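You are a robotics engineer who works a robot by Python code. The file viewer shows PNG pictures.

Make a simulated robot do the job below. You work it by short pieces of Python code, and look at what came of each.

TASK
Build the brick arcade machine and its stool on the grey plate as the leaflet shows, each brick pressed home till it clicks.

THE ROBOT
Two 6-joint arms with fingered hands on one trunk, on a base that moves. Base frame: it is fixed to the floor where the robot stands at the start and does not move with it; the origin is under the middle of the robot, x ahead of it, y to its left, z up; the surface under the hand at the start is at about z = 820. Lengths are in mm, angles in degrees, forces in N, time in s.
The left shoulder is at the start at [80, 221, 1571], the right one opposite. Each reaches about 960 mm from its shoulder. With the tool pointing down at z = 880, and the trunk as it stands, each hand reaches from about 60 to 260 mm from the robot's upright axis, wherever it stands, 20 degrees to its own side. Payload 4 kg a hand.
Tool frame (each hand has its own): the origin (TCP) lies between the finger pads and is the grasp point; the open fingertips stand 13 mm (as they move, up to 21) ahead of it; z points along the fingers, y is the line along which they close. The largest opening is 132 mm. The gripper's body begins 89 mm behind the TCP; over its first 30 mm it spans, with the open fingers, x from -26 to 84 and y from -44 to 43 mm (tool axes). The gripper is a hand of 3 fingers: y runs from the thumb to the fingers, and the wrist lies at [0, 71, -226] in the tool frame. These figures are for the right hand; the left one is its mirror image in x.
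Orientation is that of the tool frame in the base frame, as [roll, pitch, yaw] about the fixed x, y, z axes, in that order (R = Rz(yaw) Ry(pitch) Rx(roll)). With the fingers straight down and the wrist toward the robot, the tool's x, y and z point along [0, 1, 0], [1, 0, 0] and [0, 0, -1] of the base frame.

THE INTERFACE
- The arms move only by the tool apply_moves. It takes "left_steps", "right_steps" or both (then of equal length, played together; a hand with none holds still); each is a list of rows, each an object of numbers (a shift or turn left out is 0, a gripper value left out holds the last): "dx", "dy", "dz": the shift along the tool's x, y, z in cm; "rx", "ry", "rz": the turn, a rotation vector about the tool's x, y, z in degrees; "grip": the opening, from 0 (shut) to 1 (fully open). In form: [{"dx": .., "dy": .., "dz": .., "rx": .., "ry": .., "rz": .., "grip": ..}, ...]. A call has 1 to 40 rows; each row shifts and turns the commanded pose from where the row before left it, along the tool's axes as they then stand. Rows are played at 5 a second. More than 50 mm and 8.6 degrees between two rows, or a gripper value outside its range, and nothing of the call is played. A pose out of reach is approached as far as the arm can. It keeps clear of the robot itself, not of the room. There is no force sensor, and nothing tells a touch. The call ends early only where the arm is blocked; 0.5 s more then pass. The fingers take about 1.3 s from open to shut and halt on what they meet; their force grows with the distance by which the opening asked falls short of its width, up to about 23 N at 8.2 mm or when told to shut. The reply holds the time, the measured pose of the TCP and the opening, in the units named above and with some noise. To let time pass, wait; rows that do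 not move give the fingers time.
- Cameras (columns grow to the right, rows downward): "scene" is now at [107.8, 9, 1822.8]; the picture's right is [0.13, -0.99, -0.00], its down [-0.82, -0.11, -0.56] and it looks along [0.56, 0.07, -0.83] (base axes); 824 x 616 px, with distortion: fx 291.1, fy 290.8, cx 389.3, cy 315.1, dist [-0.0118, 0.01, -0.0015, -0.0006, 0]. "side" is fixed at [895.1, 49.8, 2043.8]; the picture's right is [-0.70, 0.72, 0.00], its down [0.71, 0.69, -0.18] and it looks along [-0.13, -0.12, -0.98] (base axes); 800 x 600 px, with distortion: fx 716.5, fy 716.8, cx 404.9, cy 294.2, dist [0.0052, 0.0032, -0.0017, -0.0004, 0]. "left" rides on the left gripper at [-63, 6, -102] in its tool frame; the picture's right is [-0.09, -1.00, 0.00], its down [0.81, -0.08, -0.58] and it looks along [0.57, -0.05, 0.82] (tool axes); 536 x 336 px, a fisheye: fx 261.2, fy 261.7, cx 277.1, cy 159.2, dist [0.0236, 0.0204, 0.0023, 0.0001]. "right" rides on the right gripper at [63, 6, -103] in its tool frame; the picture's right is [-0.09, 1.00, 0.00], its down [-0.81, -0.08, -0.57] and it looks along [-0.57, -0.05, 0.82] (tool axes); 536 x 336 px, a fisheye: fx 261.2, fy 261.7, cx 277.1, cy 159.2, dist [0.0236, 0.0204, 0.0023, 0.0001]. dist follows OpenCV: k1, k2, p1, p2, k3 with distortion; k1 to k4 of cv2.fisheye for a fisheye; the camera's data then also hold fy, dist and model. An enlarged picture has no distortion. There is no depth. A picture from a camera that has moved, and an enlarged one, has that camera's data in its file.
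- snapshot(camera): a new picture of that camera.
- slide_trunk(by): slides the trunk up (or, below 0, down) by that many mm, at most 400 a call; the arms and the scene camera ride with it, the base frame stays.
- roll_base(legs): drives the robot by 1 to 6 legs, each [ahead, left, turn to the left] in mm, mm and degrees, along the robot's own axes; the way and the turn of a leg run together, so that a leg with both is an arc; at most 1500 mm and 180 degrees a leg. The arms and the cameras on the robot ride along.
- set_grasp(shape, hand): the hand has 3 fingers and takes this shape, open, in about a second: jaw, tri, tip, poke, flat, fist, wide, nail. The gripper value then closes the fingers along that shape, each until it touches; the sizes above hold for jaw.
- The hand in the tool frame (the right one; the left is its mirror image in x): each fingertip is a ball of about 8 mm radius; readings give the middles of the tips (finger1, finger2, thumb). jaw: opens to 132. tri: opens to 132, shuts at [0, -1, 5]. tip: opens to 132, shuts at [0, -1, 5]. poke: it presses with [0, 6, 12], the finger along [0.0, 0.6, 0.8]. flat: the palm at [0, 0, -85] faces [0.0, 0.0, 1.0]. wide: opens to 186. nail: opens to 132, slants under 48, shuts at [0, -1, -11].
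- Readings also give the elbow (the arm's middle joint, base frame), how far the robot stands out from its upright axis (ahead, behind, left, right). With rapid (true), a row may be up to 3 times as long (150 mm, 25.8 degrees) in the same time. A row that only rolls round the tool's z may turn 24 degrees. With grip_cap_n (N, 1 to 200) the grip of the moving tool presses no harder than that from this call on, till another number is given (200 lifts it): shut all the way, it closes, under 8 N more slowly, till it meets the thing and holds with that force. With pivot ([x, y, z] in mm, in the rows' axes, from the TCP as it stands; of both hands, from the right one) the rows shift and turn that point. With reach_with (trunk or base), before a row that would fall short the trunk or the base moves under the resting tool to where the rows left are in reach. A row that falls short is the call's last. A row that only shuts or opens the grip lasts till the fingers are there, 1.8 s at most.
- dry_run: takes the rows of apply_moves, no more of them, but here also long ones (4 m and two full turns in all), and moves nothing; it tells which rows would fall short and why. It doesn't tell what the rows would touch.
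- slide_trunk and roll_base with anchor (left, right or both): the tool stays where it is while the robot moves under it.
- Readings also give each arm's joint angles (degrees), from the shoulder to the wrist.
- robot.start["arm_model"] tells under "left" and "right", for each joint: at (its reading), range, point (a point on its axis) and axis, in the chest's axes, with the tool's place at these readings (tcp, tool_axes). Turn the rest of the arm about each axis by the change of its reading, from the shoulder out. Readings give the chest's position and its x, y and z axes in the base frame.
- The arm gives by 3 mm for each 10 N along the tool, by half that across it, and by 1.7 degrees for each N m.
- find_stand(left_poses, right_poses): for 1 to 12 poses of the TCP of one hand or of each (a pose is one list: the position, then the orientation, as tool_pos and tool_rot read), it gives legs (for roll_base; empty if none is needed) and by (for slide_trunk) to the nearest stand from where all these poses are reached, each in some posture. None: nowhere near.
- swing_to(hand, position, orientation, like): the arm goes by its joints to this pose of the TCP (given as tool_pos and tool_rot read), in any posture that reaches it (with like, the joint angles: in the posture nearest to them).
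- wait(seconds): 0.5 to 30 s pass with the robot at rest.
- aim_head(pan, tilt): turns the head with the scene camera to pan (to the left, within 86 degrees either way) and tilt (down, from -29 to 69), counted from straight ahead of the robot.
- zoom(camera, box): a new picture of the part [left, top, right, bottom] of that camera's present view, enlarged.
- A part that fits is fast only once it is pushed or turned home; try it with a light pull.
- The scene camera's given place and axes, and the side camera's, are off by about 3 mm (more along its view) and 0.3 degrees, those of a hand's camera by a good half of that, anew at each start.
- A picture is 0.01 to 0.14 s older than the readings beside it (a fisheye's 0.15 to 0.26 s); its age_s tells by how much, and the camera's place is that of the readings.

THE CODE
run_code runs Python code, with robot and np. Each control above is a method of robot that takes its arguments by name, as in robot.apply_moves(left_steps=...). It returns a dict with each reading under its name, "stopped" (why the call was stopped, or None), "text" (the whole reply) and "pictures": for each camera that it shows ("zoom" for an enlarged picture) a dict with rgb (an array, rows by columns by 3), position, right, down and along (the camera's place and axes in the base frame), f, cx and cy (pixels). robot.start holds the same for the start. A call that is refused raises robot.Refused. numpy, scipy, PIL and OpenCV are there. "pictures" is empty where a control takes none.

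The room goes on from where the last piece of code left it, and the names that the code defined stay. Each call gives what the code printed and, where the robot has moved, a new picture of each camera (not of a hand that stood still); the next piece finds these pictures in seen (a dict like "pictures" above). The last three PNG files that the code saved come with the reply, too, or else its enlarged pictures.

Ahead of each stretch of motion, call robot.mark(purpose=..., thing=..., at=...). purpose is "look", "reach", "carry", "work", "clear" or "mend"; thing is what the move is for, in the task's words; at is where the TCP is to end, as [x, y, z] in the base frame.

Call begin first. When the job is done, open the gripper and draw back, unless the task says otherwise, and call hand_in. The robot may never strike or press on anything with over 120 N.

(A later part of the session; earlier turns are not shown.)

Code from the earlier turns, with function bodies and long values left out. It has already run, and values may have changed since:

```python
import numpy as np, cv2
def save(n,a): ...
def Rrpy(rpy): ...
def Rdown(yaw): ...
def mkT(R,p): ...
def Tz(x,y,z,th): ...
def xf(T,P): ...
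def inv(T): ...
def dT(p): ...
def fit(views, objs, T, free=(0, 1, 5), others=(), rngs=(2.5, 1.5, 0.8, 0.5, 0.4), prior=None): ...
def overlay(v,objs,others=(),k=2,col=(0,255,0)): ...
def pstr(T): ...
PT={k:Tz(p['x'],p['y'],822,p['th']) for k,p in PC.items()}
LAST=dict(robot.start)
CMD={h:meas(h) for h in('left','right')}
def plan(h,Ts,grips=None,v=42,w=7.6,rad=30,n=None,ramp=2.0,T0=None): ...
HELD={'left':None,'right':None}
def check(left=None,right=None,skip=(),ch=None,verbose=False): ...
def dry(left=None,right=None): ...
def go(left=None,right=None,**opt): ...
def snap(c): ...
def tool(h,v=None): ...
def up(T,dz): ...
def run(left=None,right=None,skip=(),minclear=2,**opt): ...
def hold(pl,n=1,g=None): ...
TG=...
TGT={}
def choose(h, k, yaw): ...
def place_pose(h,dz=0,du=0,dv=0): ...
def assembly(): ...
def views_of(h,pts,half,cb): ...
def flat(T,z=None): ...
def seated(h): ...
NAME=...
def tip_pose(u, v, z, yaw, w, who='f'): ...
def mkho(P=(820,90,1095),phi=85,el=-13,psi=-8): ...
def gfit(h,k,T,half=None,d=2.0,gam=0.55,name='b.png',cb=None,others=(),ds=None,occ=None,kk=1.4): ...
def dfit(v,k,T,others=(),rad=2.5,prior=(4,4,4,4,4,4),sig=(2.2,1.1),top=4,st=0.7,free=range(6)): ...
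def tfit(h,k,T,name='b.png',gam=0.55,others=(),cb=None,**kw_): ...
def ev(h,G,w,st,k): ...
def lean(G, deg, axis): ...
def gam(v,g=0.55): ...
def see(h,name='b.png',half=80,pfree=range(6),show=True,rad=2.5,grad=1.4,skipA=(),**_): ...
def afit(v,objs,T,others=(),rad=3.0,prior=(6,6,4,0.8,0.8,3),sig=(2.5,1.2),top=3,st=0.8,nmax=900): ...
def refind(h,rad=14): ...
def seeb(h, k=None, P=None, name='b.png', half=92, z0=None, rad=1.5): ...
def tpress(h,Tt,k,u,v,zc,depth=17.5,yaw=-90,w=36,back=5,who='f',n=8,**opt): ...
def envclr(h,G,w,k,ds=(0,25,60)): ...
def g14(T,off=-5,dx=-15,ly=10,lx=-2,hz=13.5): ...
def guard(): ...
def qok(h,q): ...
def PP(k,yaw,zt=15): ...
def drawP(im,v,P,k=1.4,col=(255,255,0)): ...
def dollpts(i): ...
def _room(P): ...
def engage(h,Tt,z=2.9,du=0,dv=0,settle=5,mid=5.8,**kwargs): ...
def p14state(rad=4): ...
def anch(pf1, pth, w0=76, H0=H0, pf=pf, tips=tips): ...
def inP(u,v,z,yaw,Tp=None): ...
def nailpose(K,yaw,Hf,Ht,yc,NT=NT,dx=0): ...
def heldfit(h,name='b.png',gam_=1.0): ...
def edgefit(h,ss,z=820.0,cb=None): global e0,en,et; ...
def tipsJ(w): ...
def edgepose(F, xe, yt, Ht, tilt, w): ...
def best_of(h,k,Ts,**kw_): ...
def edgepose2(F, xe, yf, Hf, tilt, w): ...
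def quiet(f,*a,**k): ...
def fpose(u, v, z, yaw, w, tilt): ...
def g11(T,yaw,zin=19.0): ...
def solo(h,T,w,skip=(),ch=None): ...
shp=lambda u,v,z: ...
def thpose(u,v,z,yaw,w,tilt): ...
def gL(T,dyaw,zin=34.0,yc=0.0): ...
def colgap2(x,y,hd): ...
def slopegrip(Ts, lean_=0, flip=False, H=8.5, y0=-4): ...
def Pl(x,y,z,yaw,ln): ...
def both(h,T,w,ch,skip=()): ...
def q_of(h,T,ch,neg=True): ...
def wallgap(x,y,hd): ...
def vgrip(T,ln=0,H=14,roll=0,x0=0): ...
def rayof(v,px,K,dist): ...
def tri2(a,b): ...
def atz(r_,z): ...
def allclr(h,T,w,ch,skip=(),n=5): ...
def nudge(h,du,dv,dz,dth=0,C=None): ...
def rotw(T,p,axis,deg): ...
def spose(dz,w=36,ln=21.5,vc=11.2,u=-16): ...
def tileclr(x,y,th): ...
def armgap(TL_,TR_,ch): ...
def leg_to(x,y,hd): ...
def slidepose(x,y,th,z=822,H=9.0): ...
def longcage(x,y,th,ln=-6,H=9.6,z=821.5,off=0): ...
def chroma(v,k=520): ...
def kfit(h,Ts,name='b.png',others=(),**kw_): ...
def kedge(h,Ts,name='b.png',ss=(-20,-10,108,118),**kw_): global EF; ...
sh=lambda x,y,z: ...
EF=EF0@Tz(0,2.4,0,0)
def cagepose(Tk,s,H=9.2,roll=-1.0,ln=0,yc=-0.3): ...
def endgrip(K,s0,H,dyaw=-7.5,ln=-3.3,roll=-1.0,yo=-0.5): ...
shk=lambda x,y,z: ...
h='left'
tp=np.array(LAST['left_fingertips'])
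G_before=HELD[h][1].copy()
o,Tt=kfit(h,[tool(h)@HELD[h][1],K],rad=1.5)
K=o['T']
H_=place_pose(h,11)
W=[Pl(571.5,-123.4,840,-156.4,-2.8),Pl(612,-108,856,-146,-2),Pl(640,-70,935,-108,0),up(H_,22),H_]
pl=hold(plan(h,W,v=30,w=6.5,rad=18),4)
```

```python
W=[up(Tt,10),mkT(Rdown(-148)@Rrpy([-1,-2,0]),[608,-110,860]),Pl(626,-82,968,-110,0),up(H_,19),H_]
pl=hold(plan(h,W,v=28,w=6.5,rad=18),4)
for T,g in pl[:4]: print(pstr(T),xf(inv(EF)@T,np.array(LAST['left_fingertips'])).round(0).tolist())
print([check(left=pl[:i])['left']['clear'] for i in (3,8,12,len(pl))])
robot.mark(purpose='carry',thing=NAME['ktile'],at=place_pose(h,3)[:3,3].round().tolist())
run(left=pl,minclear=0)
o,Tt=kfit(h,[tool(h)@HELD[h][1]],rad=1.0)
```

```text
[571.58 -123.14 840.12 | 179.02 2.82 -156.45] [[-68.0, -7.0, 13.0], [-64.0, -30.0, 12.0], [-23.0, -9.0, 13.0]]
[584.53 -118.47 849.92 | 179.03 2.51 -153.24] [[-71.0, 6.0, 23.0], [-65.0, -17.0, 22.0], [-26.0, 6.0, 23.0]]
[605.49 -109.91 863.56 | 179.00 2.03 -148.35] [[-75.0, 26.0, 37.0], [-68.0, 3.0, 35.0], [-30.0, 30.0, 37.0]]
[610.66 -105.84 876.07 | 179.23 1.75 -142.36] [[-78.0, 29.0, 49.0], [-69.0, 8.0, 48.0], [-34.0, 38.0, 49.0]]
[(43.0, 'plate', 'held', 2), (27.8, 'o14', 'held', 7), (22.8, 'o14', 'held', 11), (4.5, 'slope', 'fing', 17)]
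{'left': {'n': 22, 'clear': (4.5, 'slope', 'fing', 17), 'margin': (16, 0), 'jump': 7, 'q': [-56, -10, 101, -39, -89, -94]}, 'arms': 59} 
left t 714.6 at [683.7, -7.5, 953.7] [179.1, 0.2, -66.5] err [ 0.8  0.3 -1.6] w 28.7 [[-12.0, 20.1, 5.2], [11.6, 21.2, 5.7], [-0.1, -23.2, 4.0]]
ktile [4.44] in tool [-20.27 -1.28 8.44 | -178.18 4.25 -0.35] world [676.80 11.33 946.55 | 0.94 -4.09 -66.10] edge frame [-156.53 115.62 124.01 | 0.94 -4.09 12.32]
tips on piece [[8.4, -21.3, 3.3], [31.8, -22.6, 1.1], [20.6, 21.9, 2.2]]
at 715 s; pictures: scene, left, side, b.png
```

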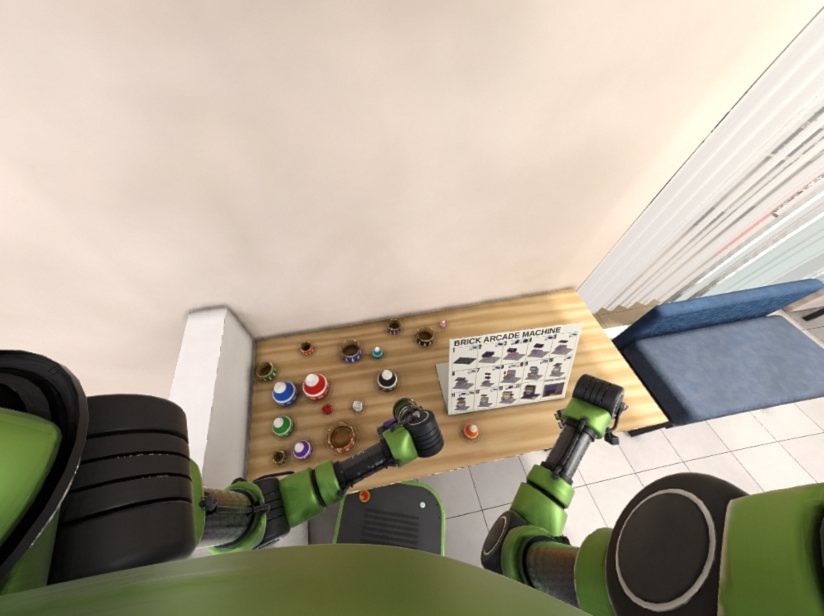

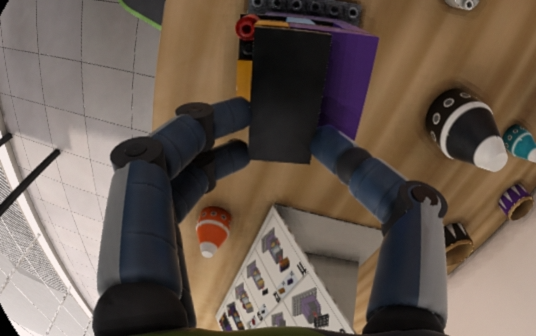

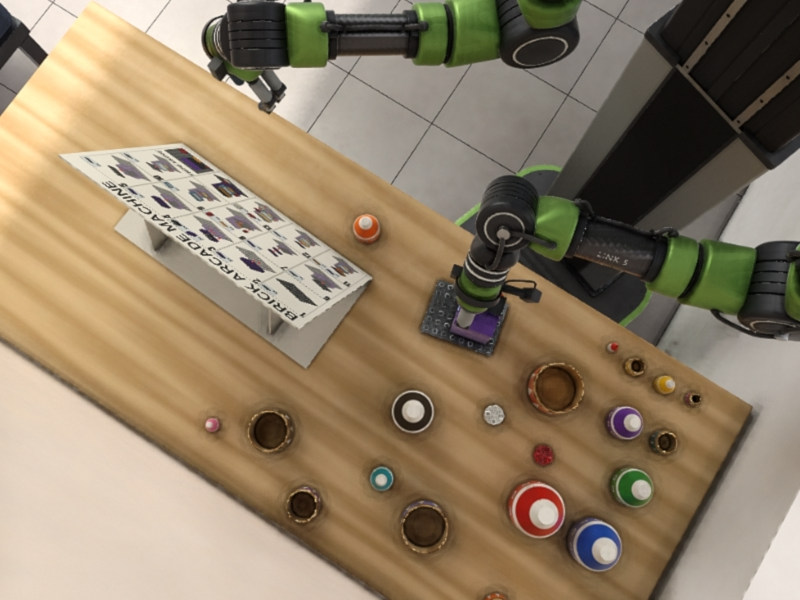

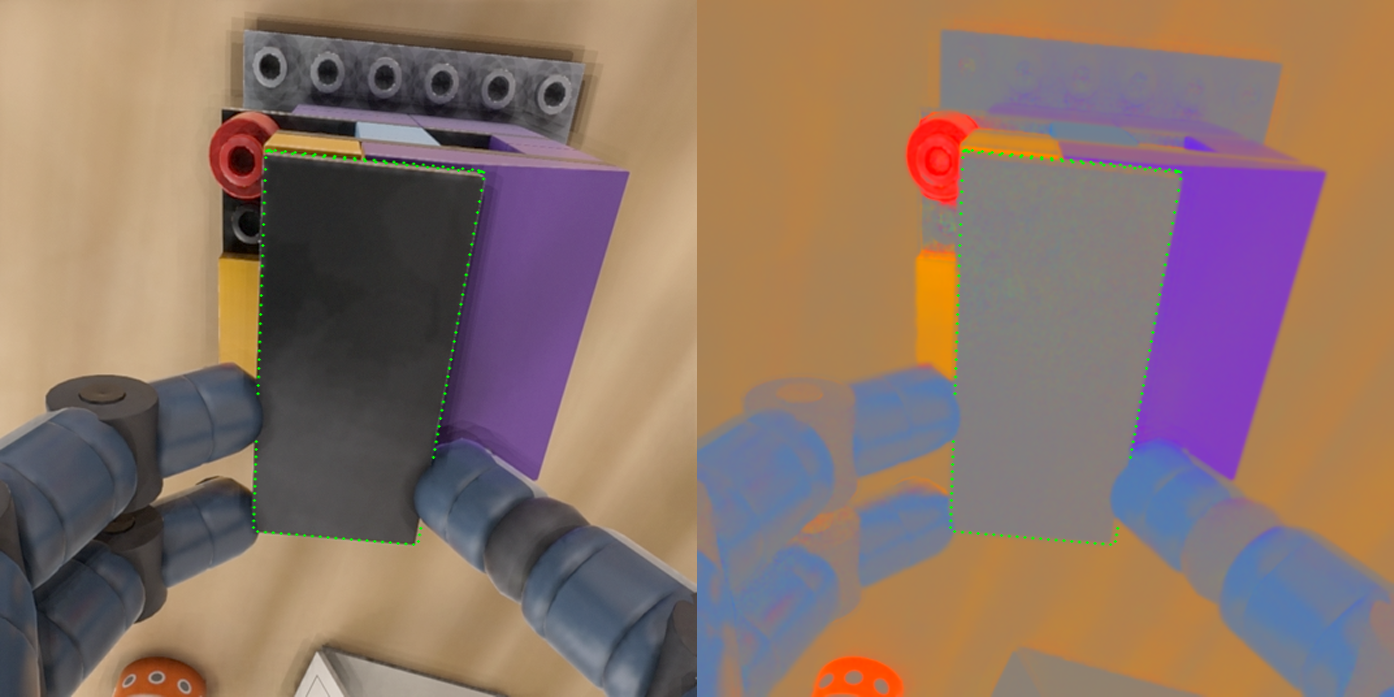

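```python
G0=HELD[h][1].copy(); P0=PT['plate'].copy()
Tt=see(h,half=100,rad=2.0,grad=1.0)
```

```text
off target [-0.28 1.21 9.94 | 0.26 -1.03 -0.25] | in hand [-20.33 -0.95 7.09 | -178.67 1.19 -0.28] | plate [697.02 2.60 822.81 | 0.19 0.01 -65.96]
   tool [683.84 -7.74 954.94 | 179.12 0.16 -66.51] cmd [682.87 -7.77 955.27 | 178.65 -0.15 -66.10] score 5.32 n 2319 2424 0.21 tips [[8.3, -21.0, 2.2], [31.8, -22.3, 1.2], [20.4, 22.2, 2.2]]
at 715 s; pictures: b.png
```

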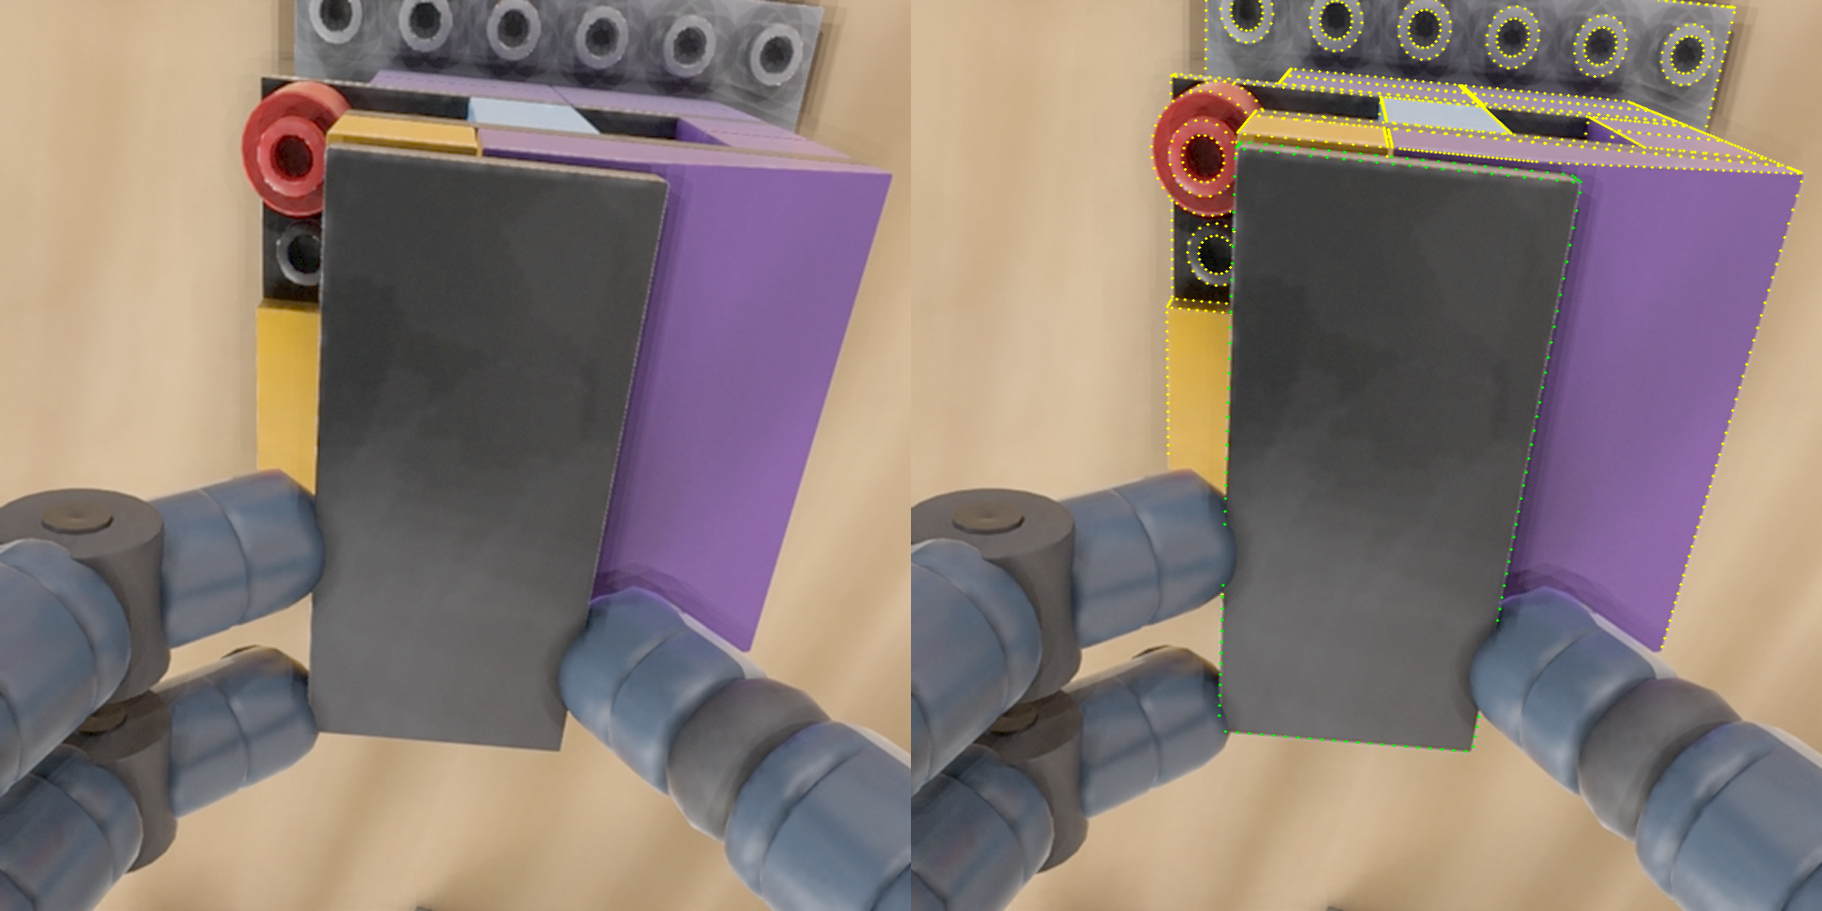

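```python
G=HELD[h][1]; HELD[h]=('ktile',G@dT([0,0,0,0,0,0]))
robot.mark(purpose='carry',thing=NAME['ktile'],at=place_pose(h,3)[:3,3].round().tolist())
CMD[h]=Tt; A_=place_pose(h,6.0)
go(left=hold(plan(h,[A_],n=2,ramp=0.5),4))
Tt=see(h,half=100,rad=1.0,grad=0.7)
```

```text
left t 715.9 at [682.6, -10.3, 950.7] [178.7, 1.0, -66.4] err [-0.4 -1.8  0.1] w 28.1 [[-12.0, 20.1, 5.2], [11.6, 21.2, 5.7], [-0.1, -23.2, 4.0]]
off target [1.60 -0.10 6.74 | -0.32 -0.31 -0.16] | in hand [-20.31 -0.95 7.11 | -178.79 1.29 -0.31] | plate [695.44 2.80 822.11 | 0.08 0.01 -65.93]
   tool [682.18 -9.74 950.81 | 178.55 0.98 -66.43] cmd [683.02 -8.55 950.64 | 178.86 1.19 -66.26] score 5.56 n 2197 2280 0.22 tips [[8.2, -21.1, 2.2], [31.8, -22.3, 1.2], [20.4, 22.2, 2.2]]
at 716 s; pictures: scene, left, side, b.png
```

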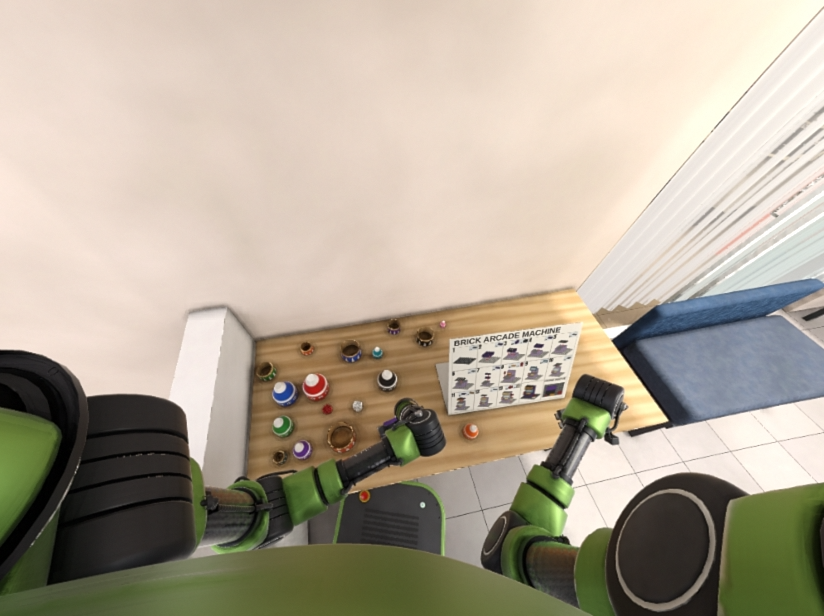

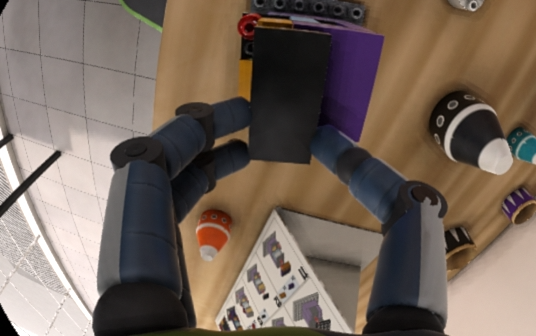

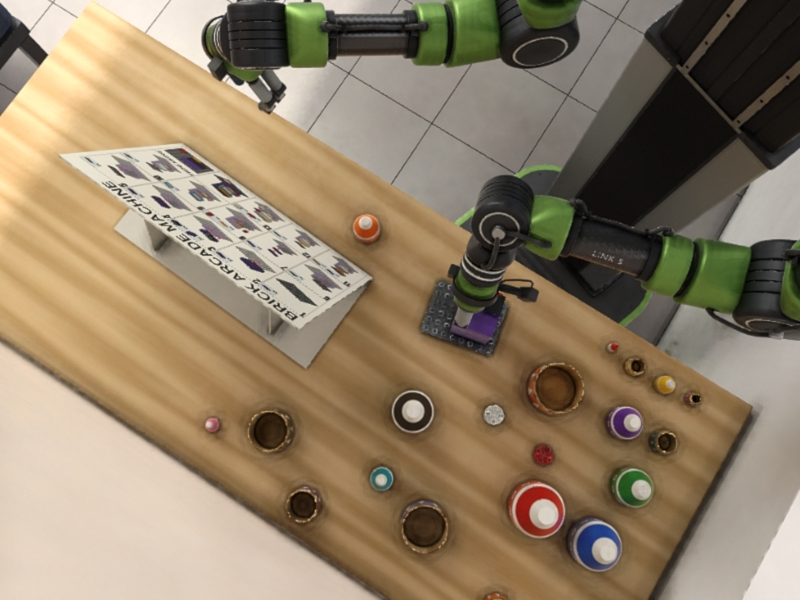

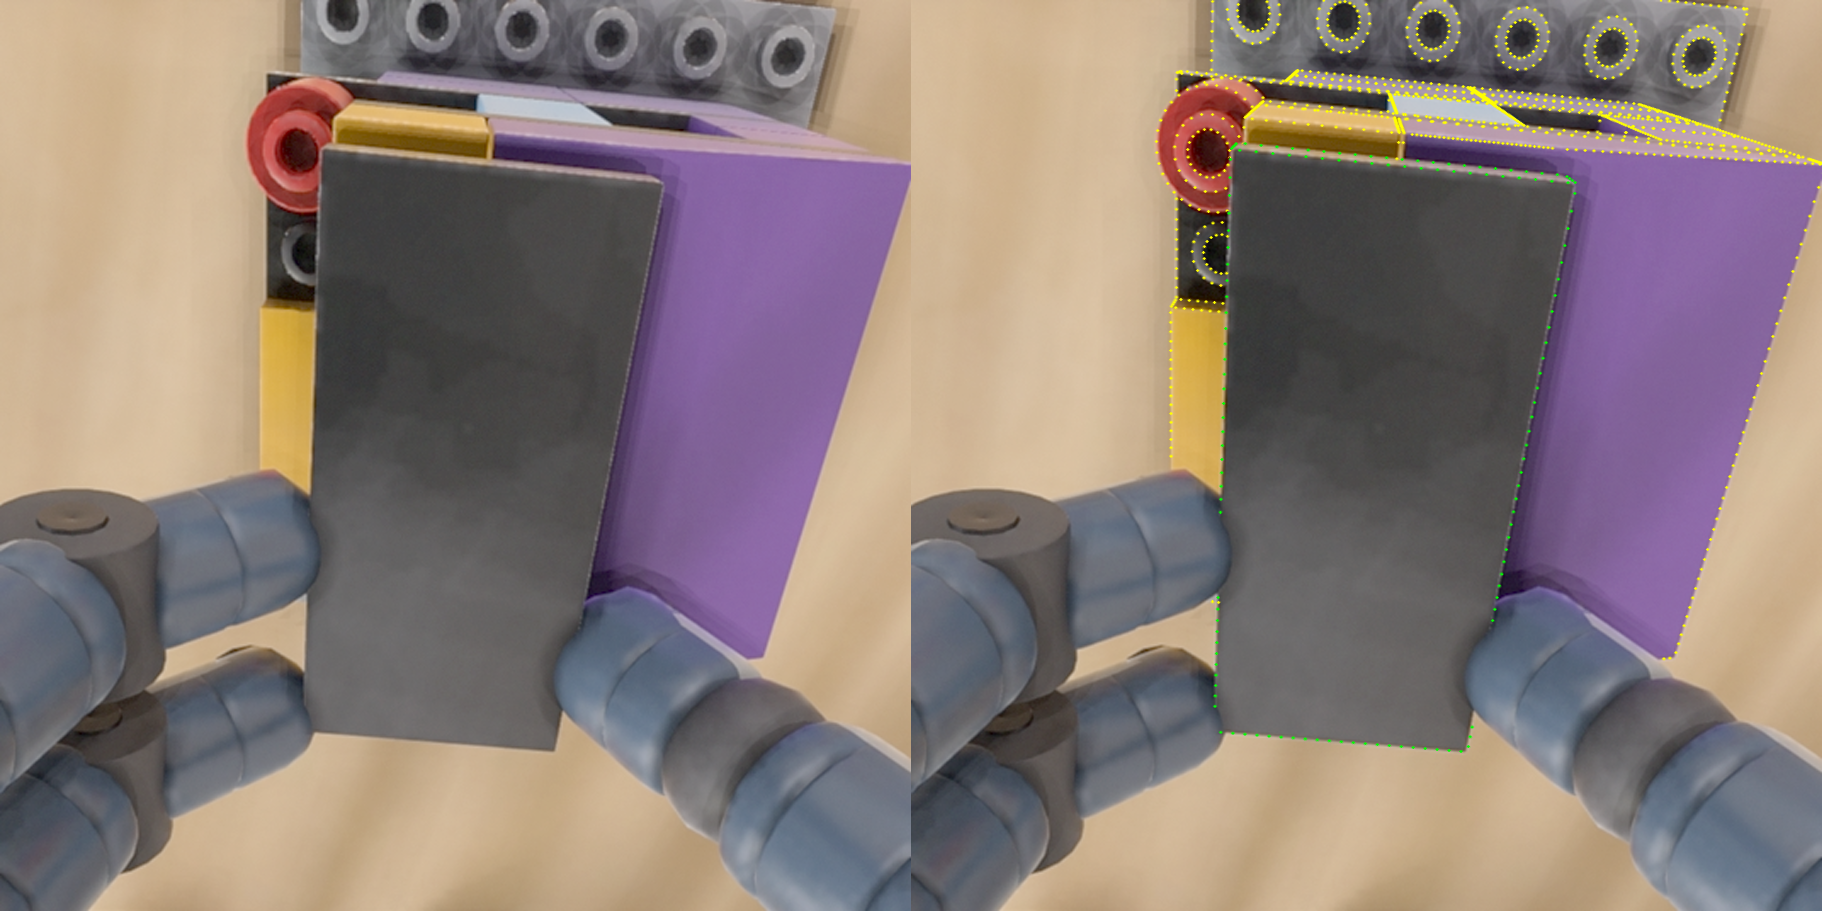

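```python
CMD[h]=Tt
go(left=hold([(nudge(h,-1.5,0.1,-1.2),None)],4))
Tt=see(h,half=100,rad=1.0,grad=0.7)
```

```text
left t 717.0 at [683.3, -8.1, 950.0] [178.7, 1.0, -66.4] err [1.6 0.2 0.4] w 28.2 [[-11.8, 22.1, 5.7], [11.7, 22.5, 5.6], [0.3, -21.2, 2.8]]
off target [0.41 0.15 3.34 | 1.06 -4.66 0.11] | in hand [-19.50 -0.39 9.52 | -177.40 5.65 -0.41] | plate [696.65 2.48 822.35 | 0.18 -0.01 -65.90]
   tool [683.21 -7.97 950.03 | 178.63 0.97 -66.35] cmd [681.66 -8.33 949.61 | 178.55 0.98 -66.43] score 5.13 n 2197 2341 0.21 tips [[7.9, -22.4, 4.1], [31.3, -23.1, 1.9], [20.5, 20.9, 3.8]]
at 717 s; pictures: scene, side, b.png
```

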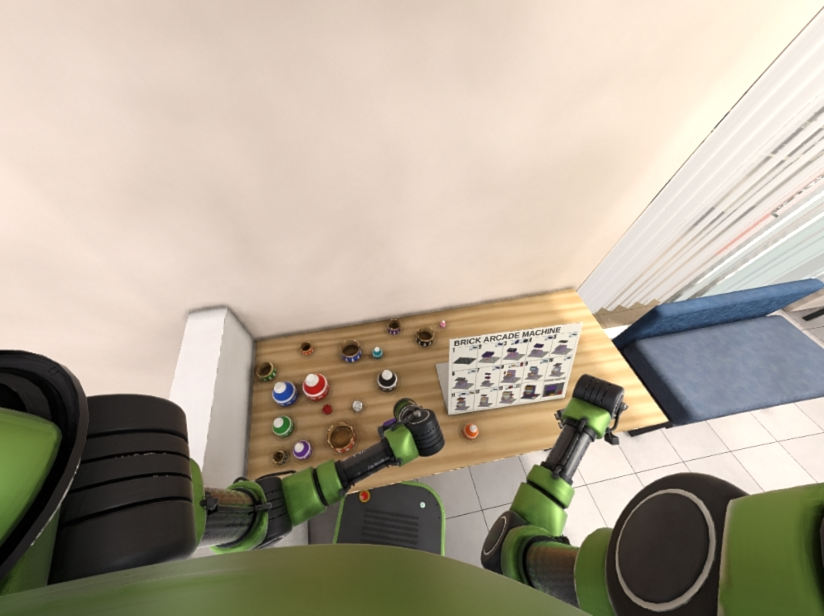

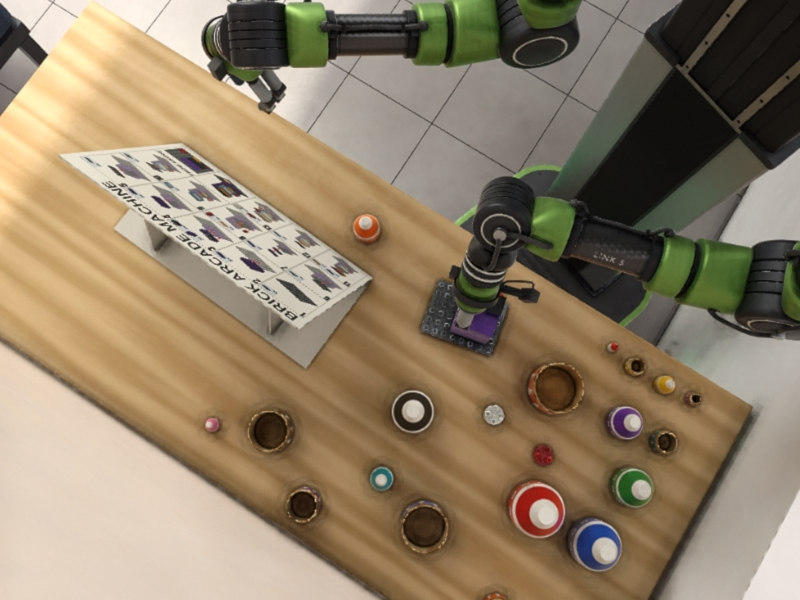

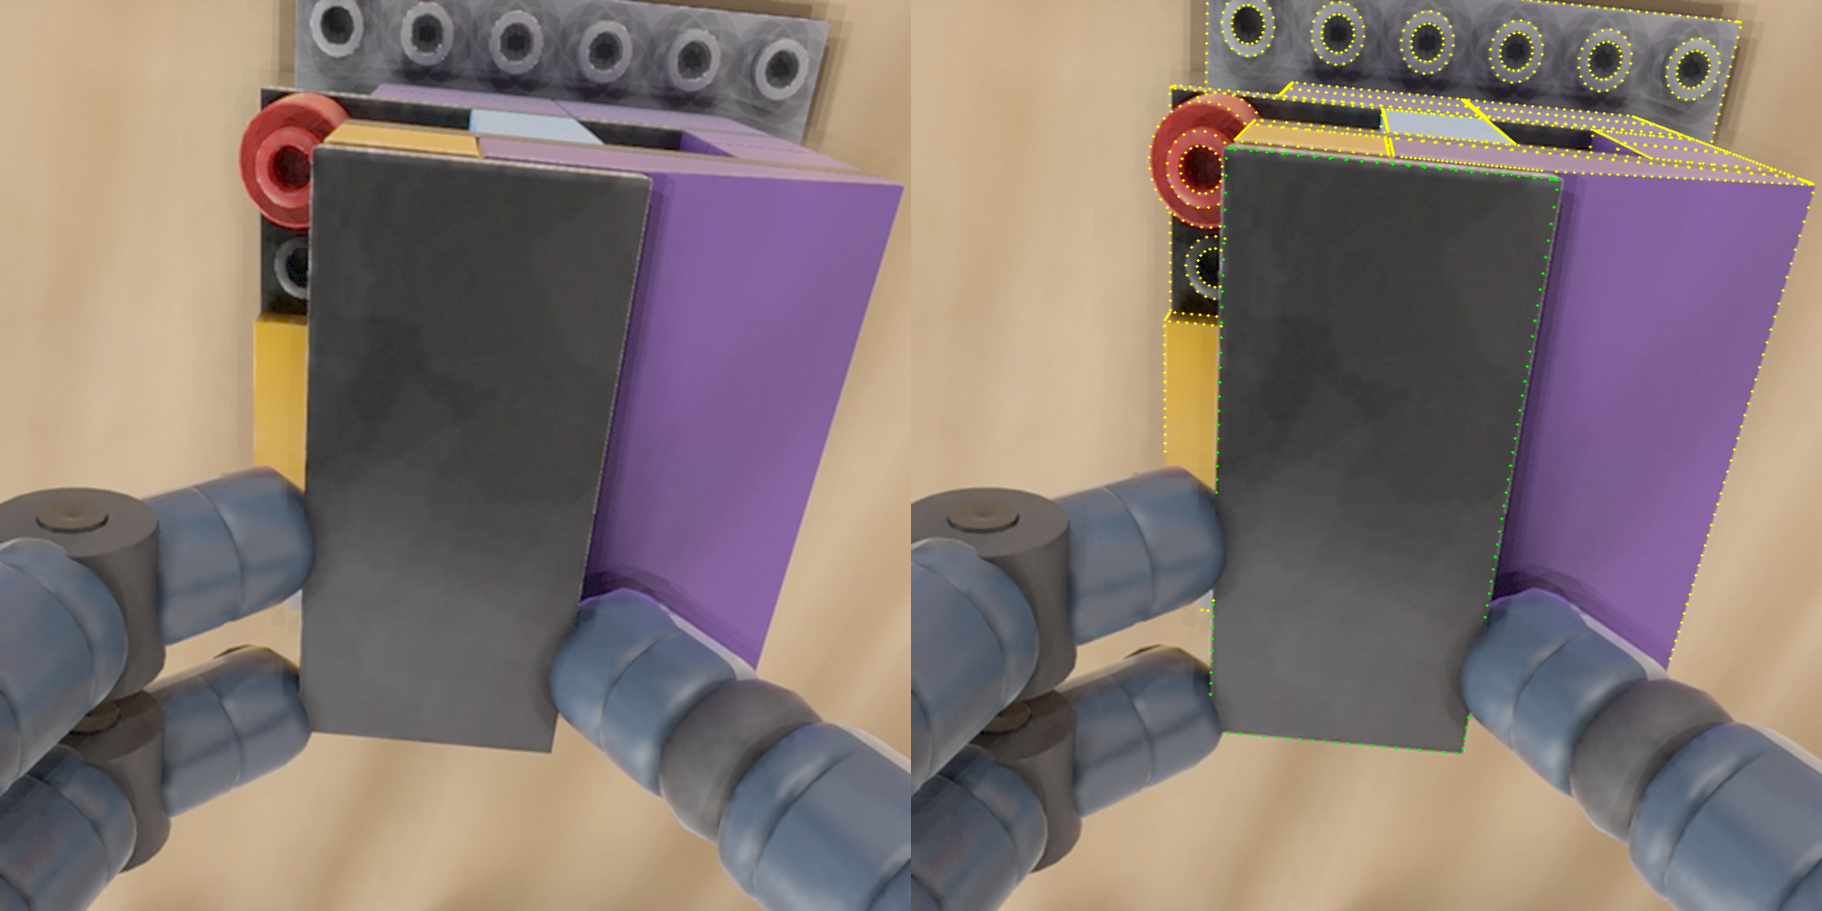

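```python
Gp=mkT(Rrpy([-178.79,1.29,-0.31]),[-20.31,-0.95,7.11])
def offE(Tb,Tp,k='ktile'): return inv(Tz(*TG[k][:3],0))@inv(Tp)@Tb@inv(mkT(TGT[k][:3,:3],[0,0,0]))
cb=snap(h); Tt=tool(h,cb); Tb=Tt@Gp
Vs=views_of(h,[xf(Tb,[0,0,3])],100,cb)+views_of(h,[xf(Tb,[-30,0,3])],60,cb)+views_of(h,[xf(Tb,[28,0,3])],50,cb)
vg=gam(Vs[0]); Tp=PT['plate']
for free,pr in [((0,1,2,5),(3,3,3,3,3,3)),(range(6),(3,3,1.5,1,1,3)),(range(6),(3,3,3,3,3,3))]:
    T1,sc=dfit(vg,'ktile',Tb,rad=1.4,top=3,prior=pr,free=free); print(sc,'off',pstr(offE(T1,Tp)),'in hand',pstr(inv(Tt)@T1))
    if len(list(free))==4: T4=T1
save('a.png',np.vstack([np.hstack([gam(v)['rgb'],overlay(gam(v),[('ktile',T4)],k=1.0)]) for v in Vs[1:]]))
print(Vs[1]['rgb'].shape)
```

```text
[np.float64(4.95), np.float64(4.95), np.float64(4.95)] off [0.12 0.08 5.22 | -0.33 -0.31 0.28] in hand [-19.82 -0.27 7.65 | -178.80 1.30 -0.69]
[np.float64(5.01), np.float64(5.01), np.float64(5.01)] off [0.16 0.16 5.06 | 0.49 -0.77 0.33] in hand [-19.78 -0.36 7.81 | -177.98 1.77 -0.74]
[np.float64(5.22), np.float64(5.12), np.float64(5.12)] off [0.39 0.14 3.38 | 1.07 -4.60 0.07] in hand [-19.52 -0.38 9.48 | -177.39 5.58 -0.38]
(536, 536, 3)
at 717 s; pictures: a.png
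```

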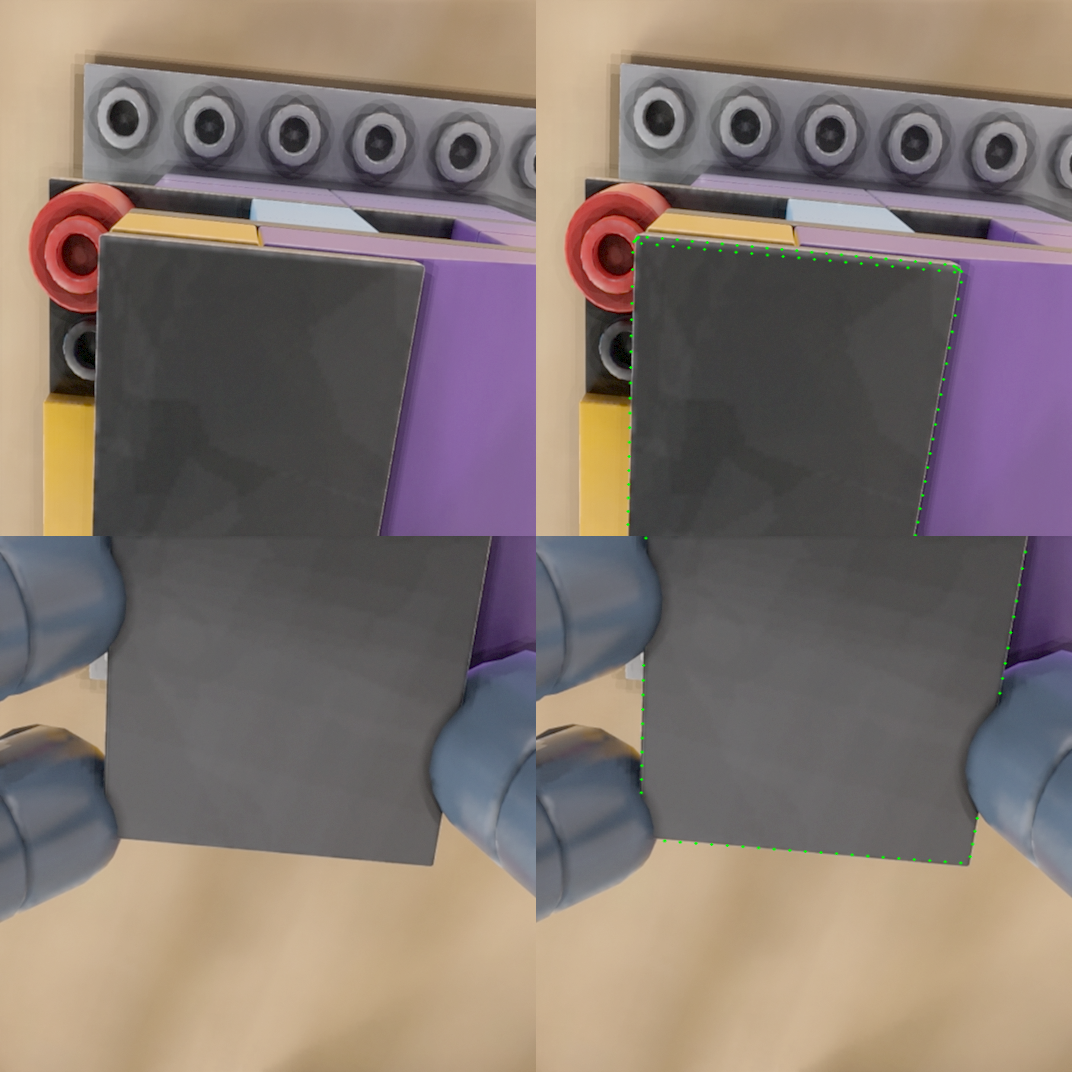

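```python
HELD[h]=('ktile',inv(Tt)@T4); CMD[h]=Tt; Vprev=Vs
go(left=hold(plan(h,[nudge(h,-0.1,-0.05,-2.4)],n=2,ramp=0.5),4))
def seek(name='a.png',pr=(3,3,1.5,1,1,3)):
    global Vs
    cb=snap(h); Tt=tool(h,cb); Tb=Tt@HELD[h][1] if HELD[h] else seek.Tb
    Vs=views_of(h,[xf(Tb,[0,0,3])],100,cb)+views_of(h,[xf(Tb,[-30,0,3])],60,cb)+views_of(h,[xf(Tb,[28,0,3])],50,cb); Vw=views_of(h,[xf(Tb,[0,0,3])],150,cb); Vw[0]['w']=1.5
    vg=gam(Vs[0]); Tp,ip=fit(Vs[:1]+Vw,assembly(),PT['plate'],free=range(6),rngs=(1.5,1.5,0.8,0.5,0.35,0.3),others=[('ktile',Tb)],prior=(3,3,3,0.4,0.4,3)); PT['plate']=Tp
    print('plate',pstr(Tp),ip['n'],ip['nvis'],ip['med'],'tool',pstr(Tt)); out=[]
    for free,p in [((0,1,2,5),(3,3,3,3,3,3)),(range(6),pr)]:
        T1,sc=dfit(vg,'ktile',Tb,rad=1.4,top=2,prior=p,free=free); print(float(sc[0]),'off',pstr(offE(T1,Tp)),'in hand',pstr(inv(Tt)@T1)); out.append(T1)
    save(name,np.vstack([np.hstack([gam(v)['rgb'],overlay(gam(v),[('ktile',out[0])],k=1.0)]) for v in Vs[1:]]))
    return Tt,out
Tt,To=seek()
```

```text
left t 718.3 at [682.0, -7.8, 947.7] [178.7, 1.0, -66.4] err [-1.1  0.1  0.1] w 27.9 [[-12.3, 21.1, 6.2], [12.3, 21.2, 5.1], [0.2, -22.8, 4.1]]
plate [697.60 3.69 822.63 | 0.19 -0.01 -66.22] 2174 2297 0.21 tool [683.87 -7.11 948.09 | 178.64 1.01 -66.37]
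4.65 off [0.65 0.02 2.48 | -0.33 -0.26 0.28] in hand [-19.57 -0.69 8.16 | -178.79 1.29 -0.40]
4.68 off [0.63 0.07 2.58 | 0.39 0.05 0.29] in hand [-19.59 -0.74 8.06 | -178.07 0.98 -0.42]
at 718 s; pictures: scene, side, a.png
```

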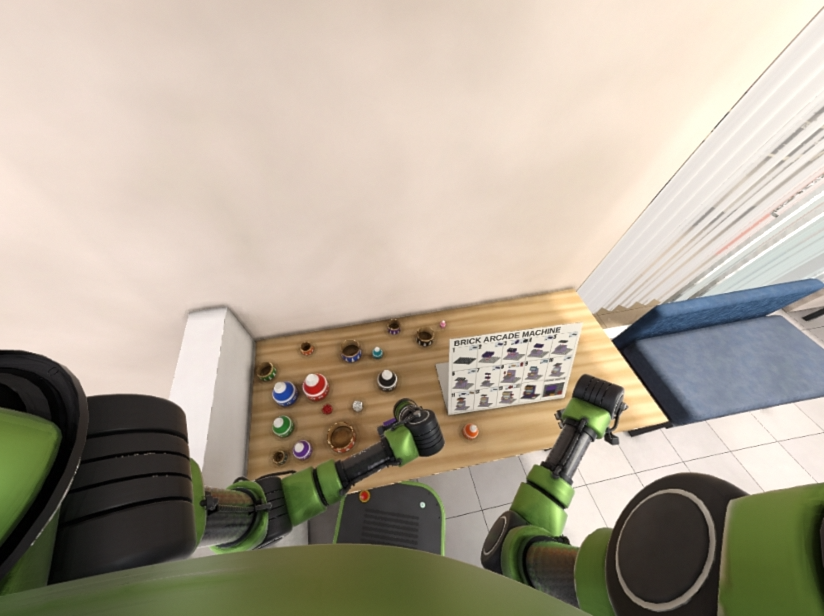

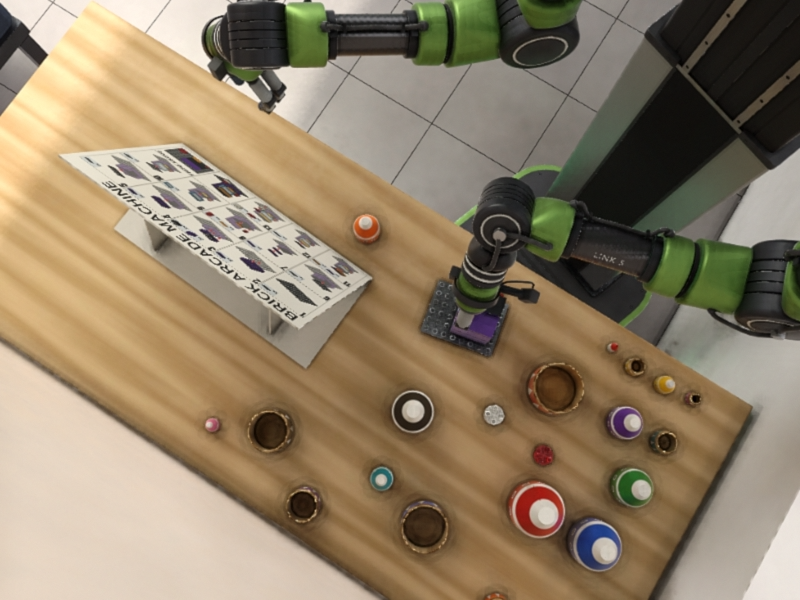

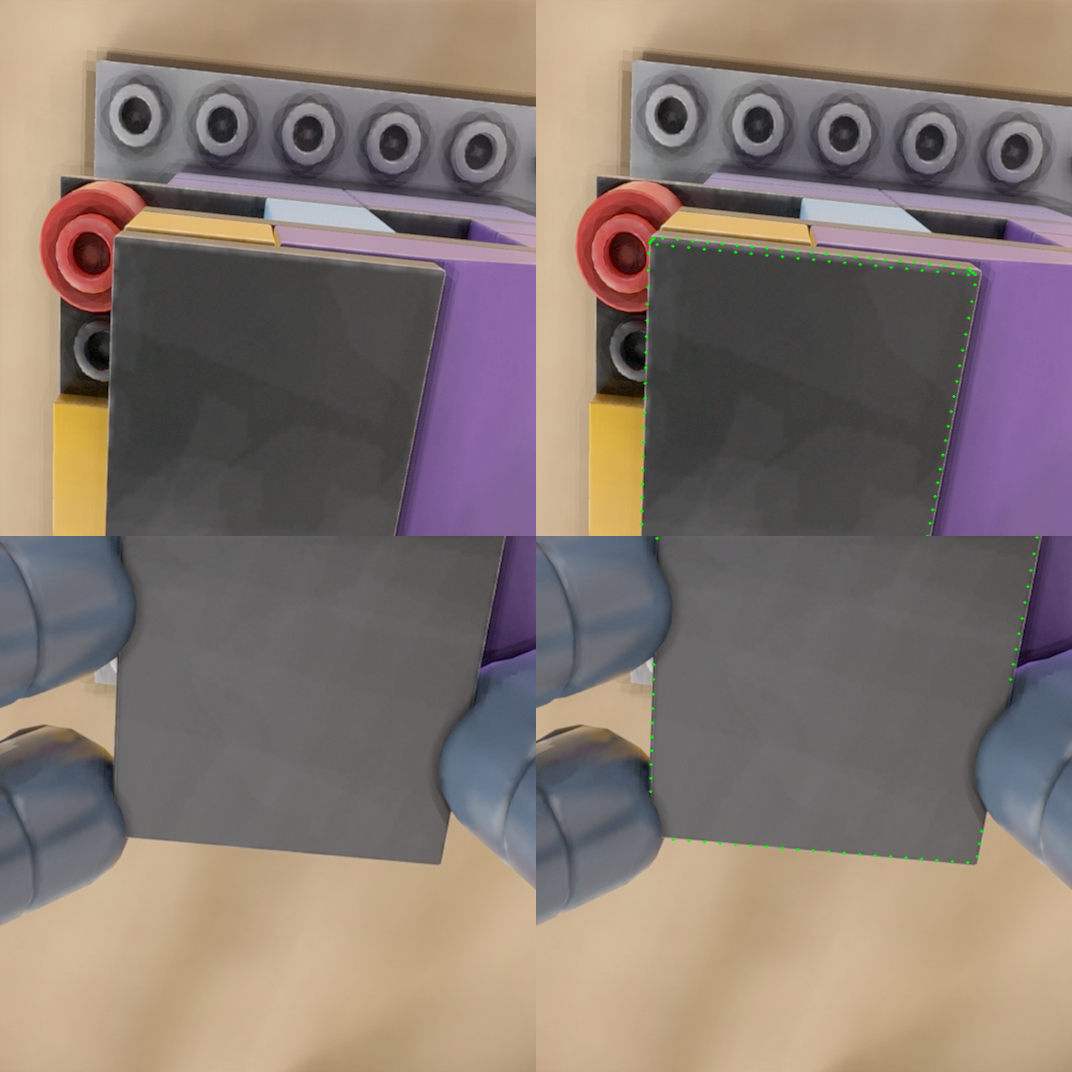

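```python
CMD[h]=Tt; seek.Tb=PT['plate']@Tz(0,0,3.4,0)@TGT['ktile']
robot.mark(purpose='clear',thing=NAME['ktile'],at=up(Tt,17)[:3,3].round().tolist())
go(left=[(CMD[h],40/132)],grip_cap_n=200); seated(h)
Tt,To=seek()
zc=115.2+3.4+6.04+7.8
A=tip_pose(-16,-16,zc+4,0,40); print(pstr(A),pstr(Tt))
```

```text
left t 719.5 at [682.1, -7.6, 947.6] [178.7, 1.0, -66.4] err [-1.8 -0.5 -0.5] w 40.0 [[-11.7, 27.5, 4.6], [12.8, 27.3, 5.0], [-0.3, -28.8, 3.4]]
plate [697.56 3.75 822.50 | 0.16 0.00 -66.20] 2362 2488 0.21 tool [683.98 -6.93 947.91 | 178.65 0.99 -66.39]
5.3 off [0.01 0.11 3.41 | 0.02 -0.01 0.01] in hand [-20.16 -0.61 7.19 | -178.47 1.01 -0.17]
5.32 off [-0.03 0.12 3.55 | 0.20 0.36 0.02] in hand [-20.20 -0.61 7.04 | -178.29 0.64 -0.19]
[701.90 23.14 963.97 | -179.84 0.00 -66.20] [683.98 -6.93 947.91 | 178.65 0.99 -66.39]
at 720 s; pictures: scene, left, side, a.png
```

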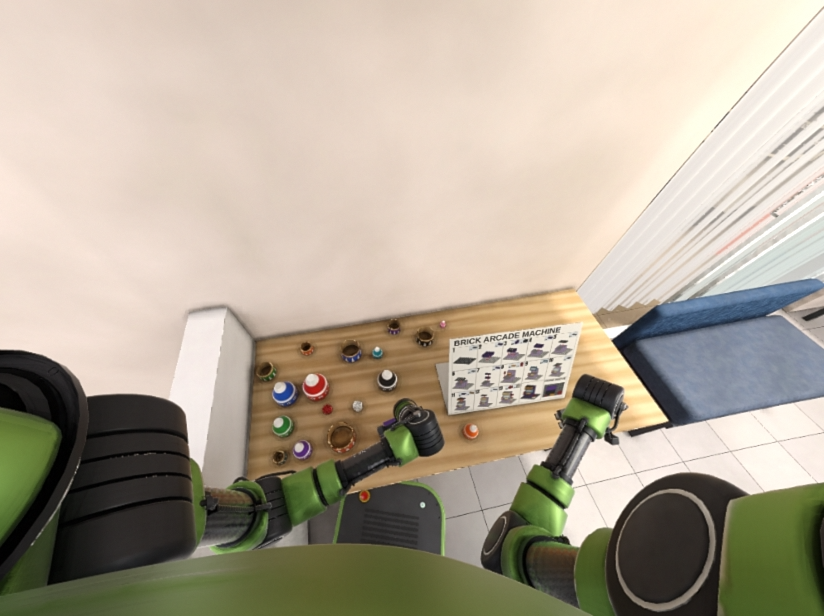

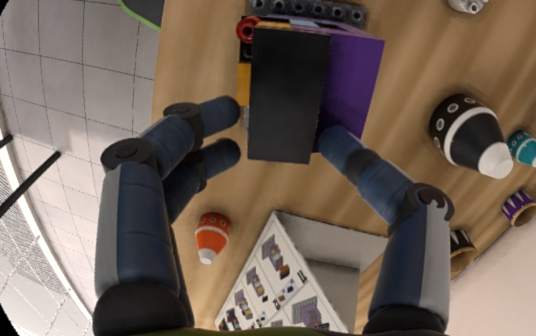

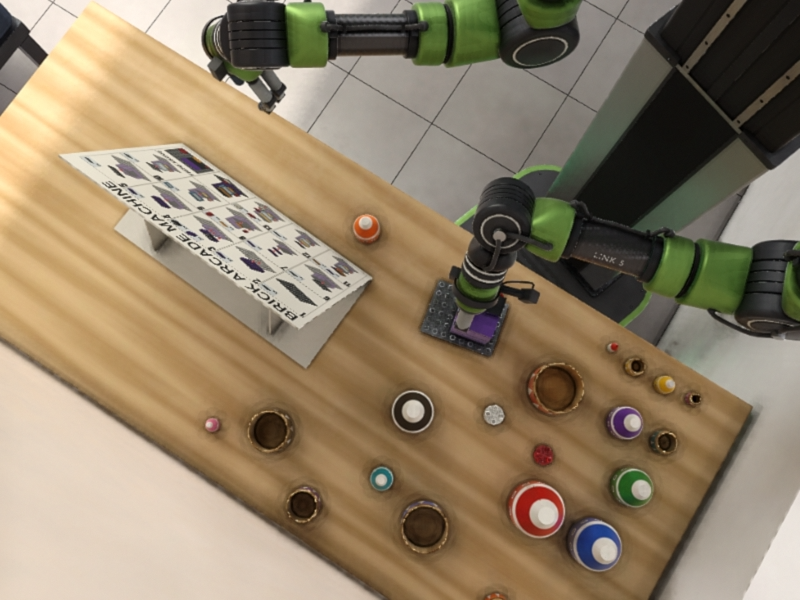

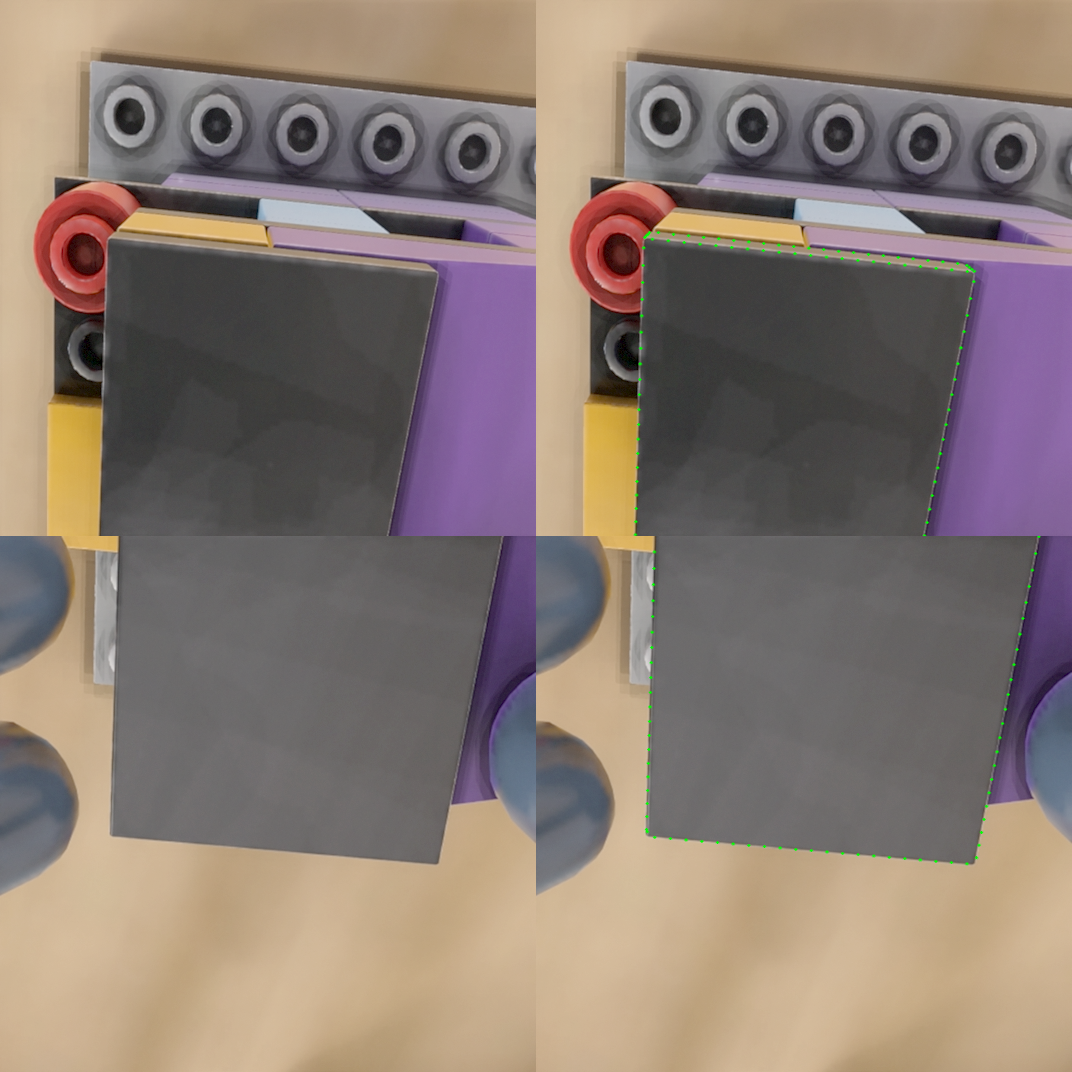

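```python
CMD[h]=Tt; PT['plate']=flat(PT['plate'],PT['plate'][2,3])
A=tip_pose(-16,-16,zc+4,0,40)
pl=hold(plan(h,[up(Tt,20),up(A,3),A],v=14,rad=6,ramp=1.5),4)
for T,g in pl[:-4]: print(xf(inv(PT['plate'])@T,tipsJ(40)).round(1).tolist())
robot.mark(purpose='reach',thing=NAME['ktile'],at=A[:3,3].round().tolist())
run(left=pl,skip=('ktile','slope','o14'))
Tt=seeb(h,'ktile',z0=3.4)
```

```text
[[16.1, -44.9, 125.0], [-7.9, -44.8, 125.4], [4.3, 11.8, 124.7]]
[[16.1, -44.8, 136.7], [-7.9, -44.7, 137.1], [4.2, 11.9, 136.4]]
[[10.6, -36.9, 140.7], [-13.4, -36.9, 141.0], [-1.2, 19.7, 140.8]]
[[4.0, -27.3, 140.2], [-20.0, -27.3, 140.4], [-8.0, 29.3, 140.7]]
[[-2.7, -17.7, 139.3], [-26.7, -17.7, 139.3], [-14.7, 38.9, 140.2]]
[[-4.0, -15.8, 136.6], [-28.0, -15.8, 136.6], [-16.0, 40.8, 137.5]]
{'left': {'n': 10, 'clear': (15.3, 'k44', 'fing', 0), 'margin': (25, 1), 'jump': 2, 'q': [-51, -13, 105, -40, -86, -98]}, 'arms': 120} 
left t 721.6 at [701.3, 22.4, 962.3] [179.7, -0.1, -66.0] err [-1.  -0.9 -1.6] w 40.7 [[-11.7, 27.5, 4.6], [12.0, 27.5, 5.4], [-0.3, -28.8, 3.4]]
plate [697.46 2.51 820.94 | 0.18 0.03 -66.04] [4.7, 4.7] 2664 2687 0.22 tips in plate [[-28.3, -15.0, 136.8], [-4.6, -15.0, 136.1], [-17.1, 41.3, 137.7]]
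ktile off target [-0.23 0.19 4.10 | -1.87 0.17 -0.27] 5.1
at 722 s; pictures: scene, left, side, b.png
```

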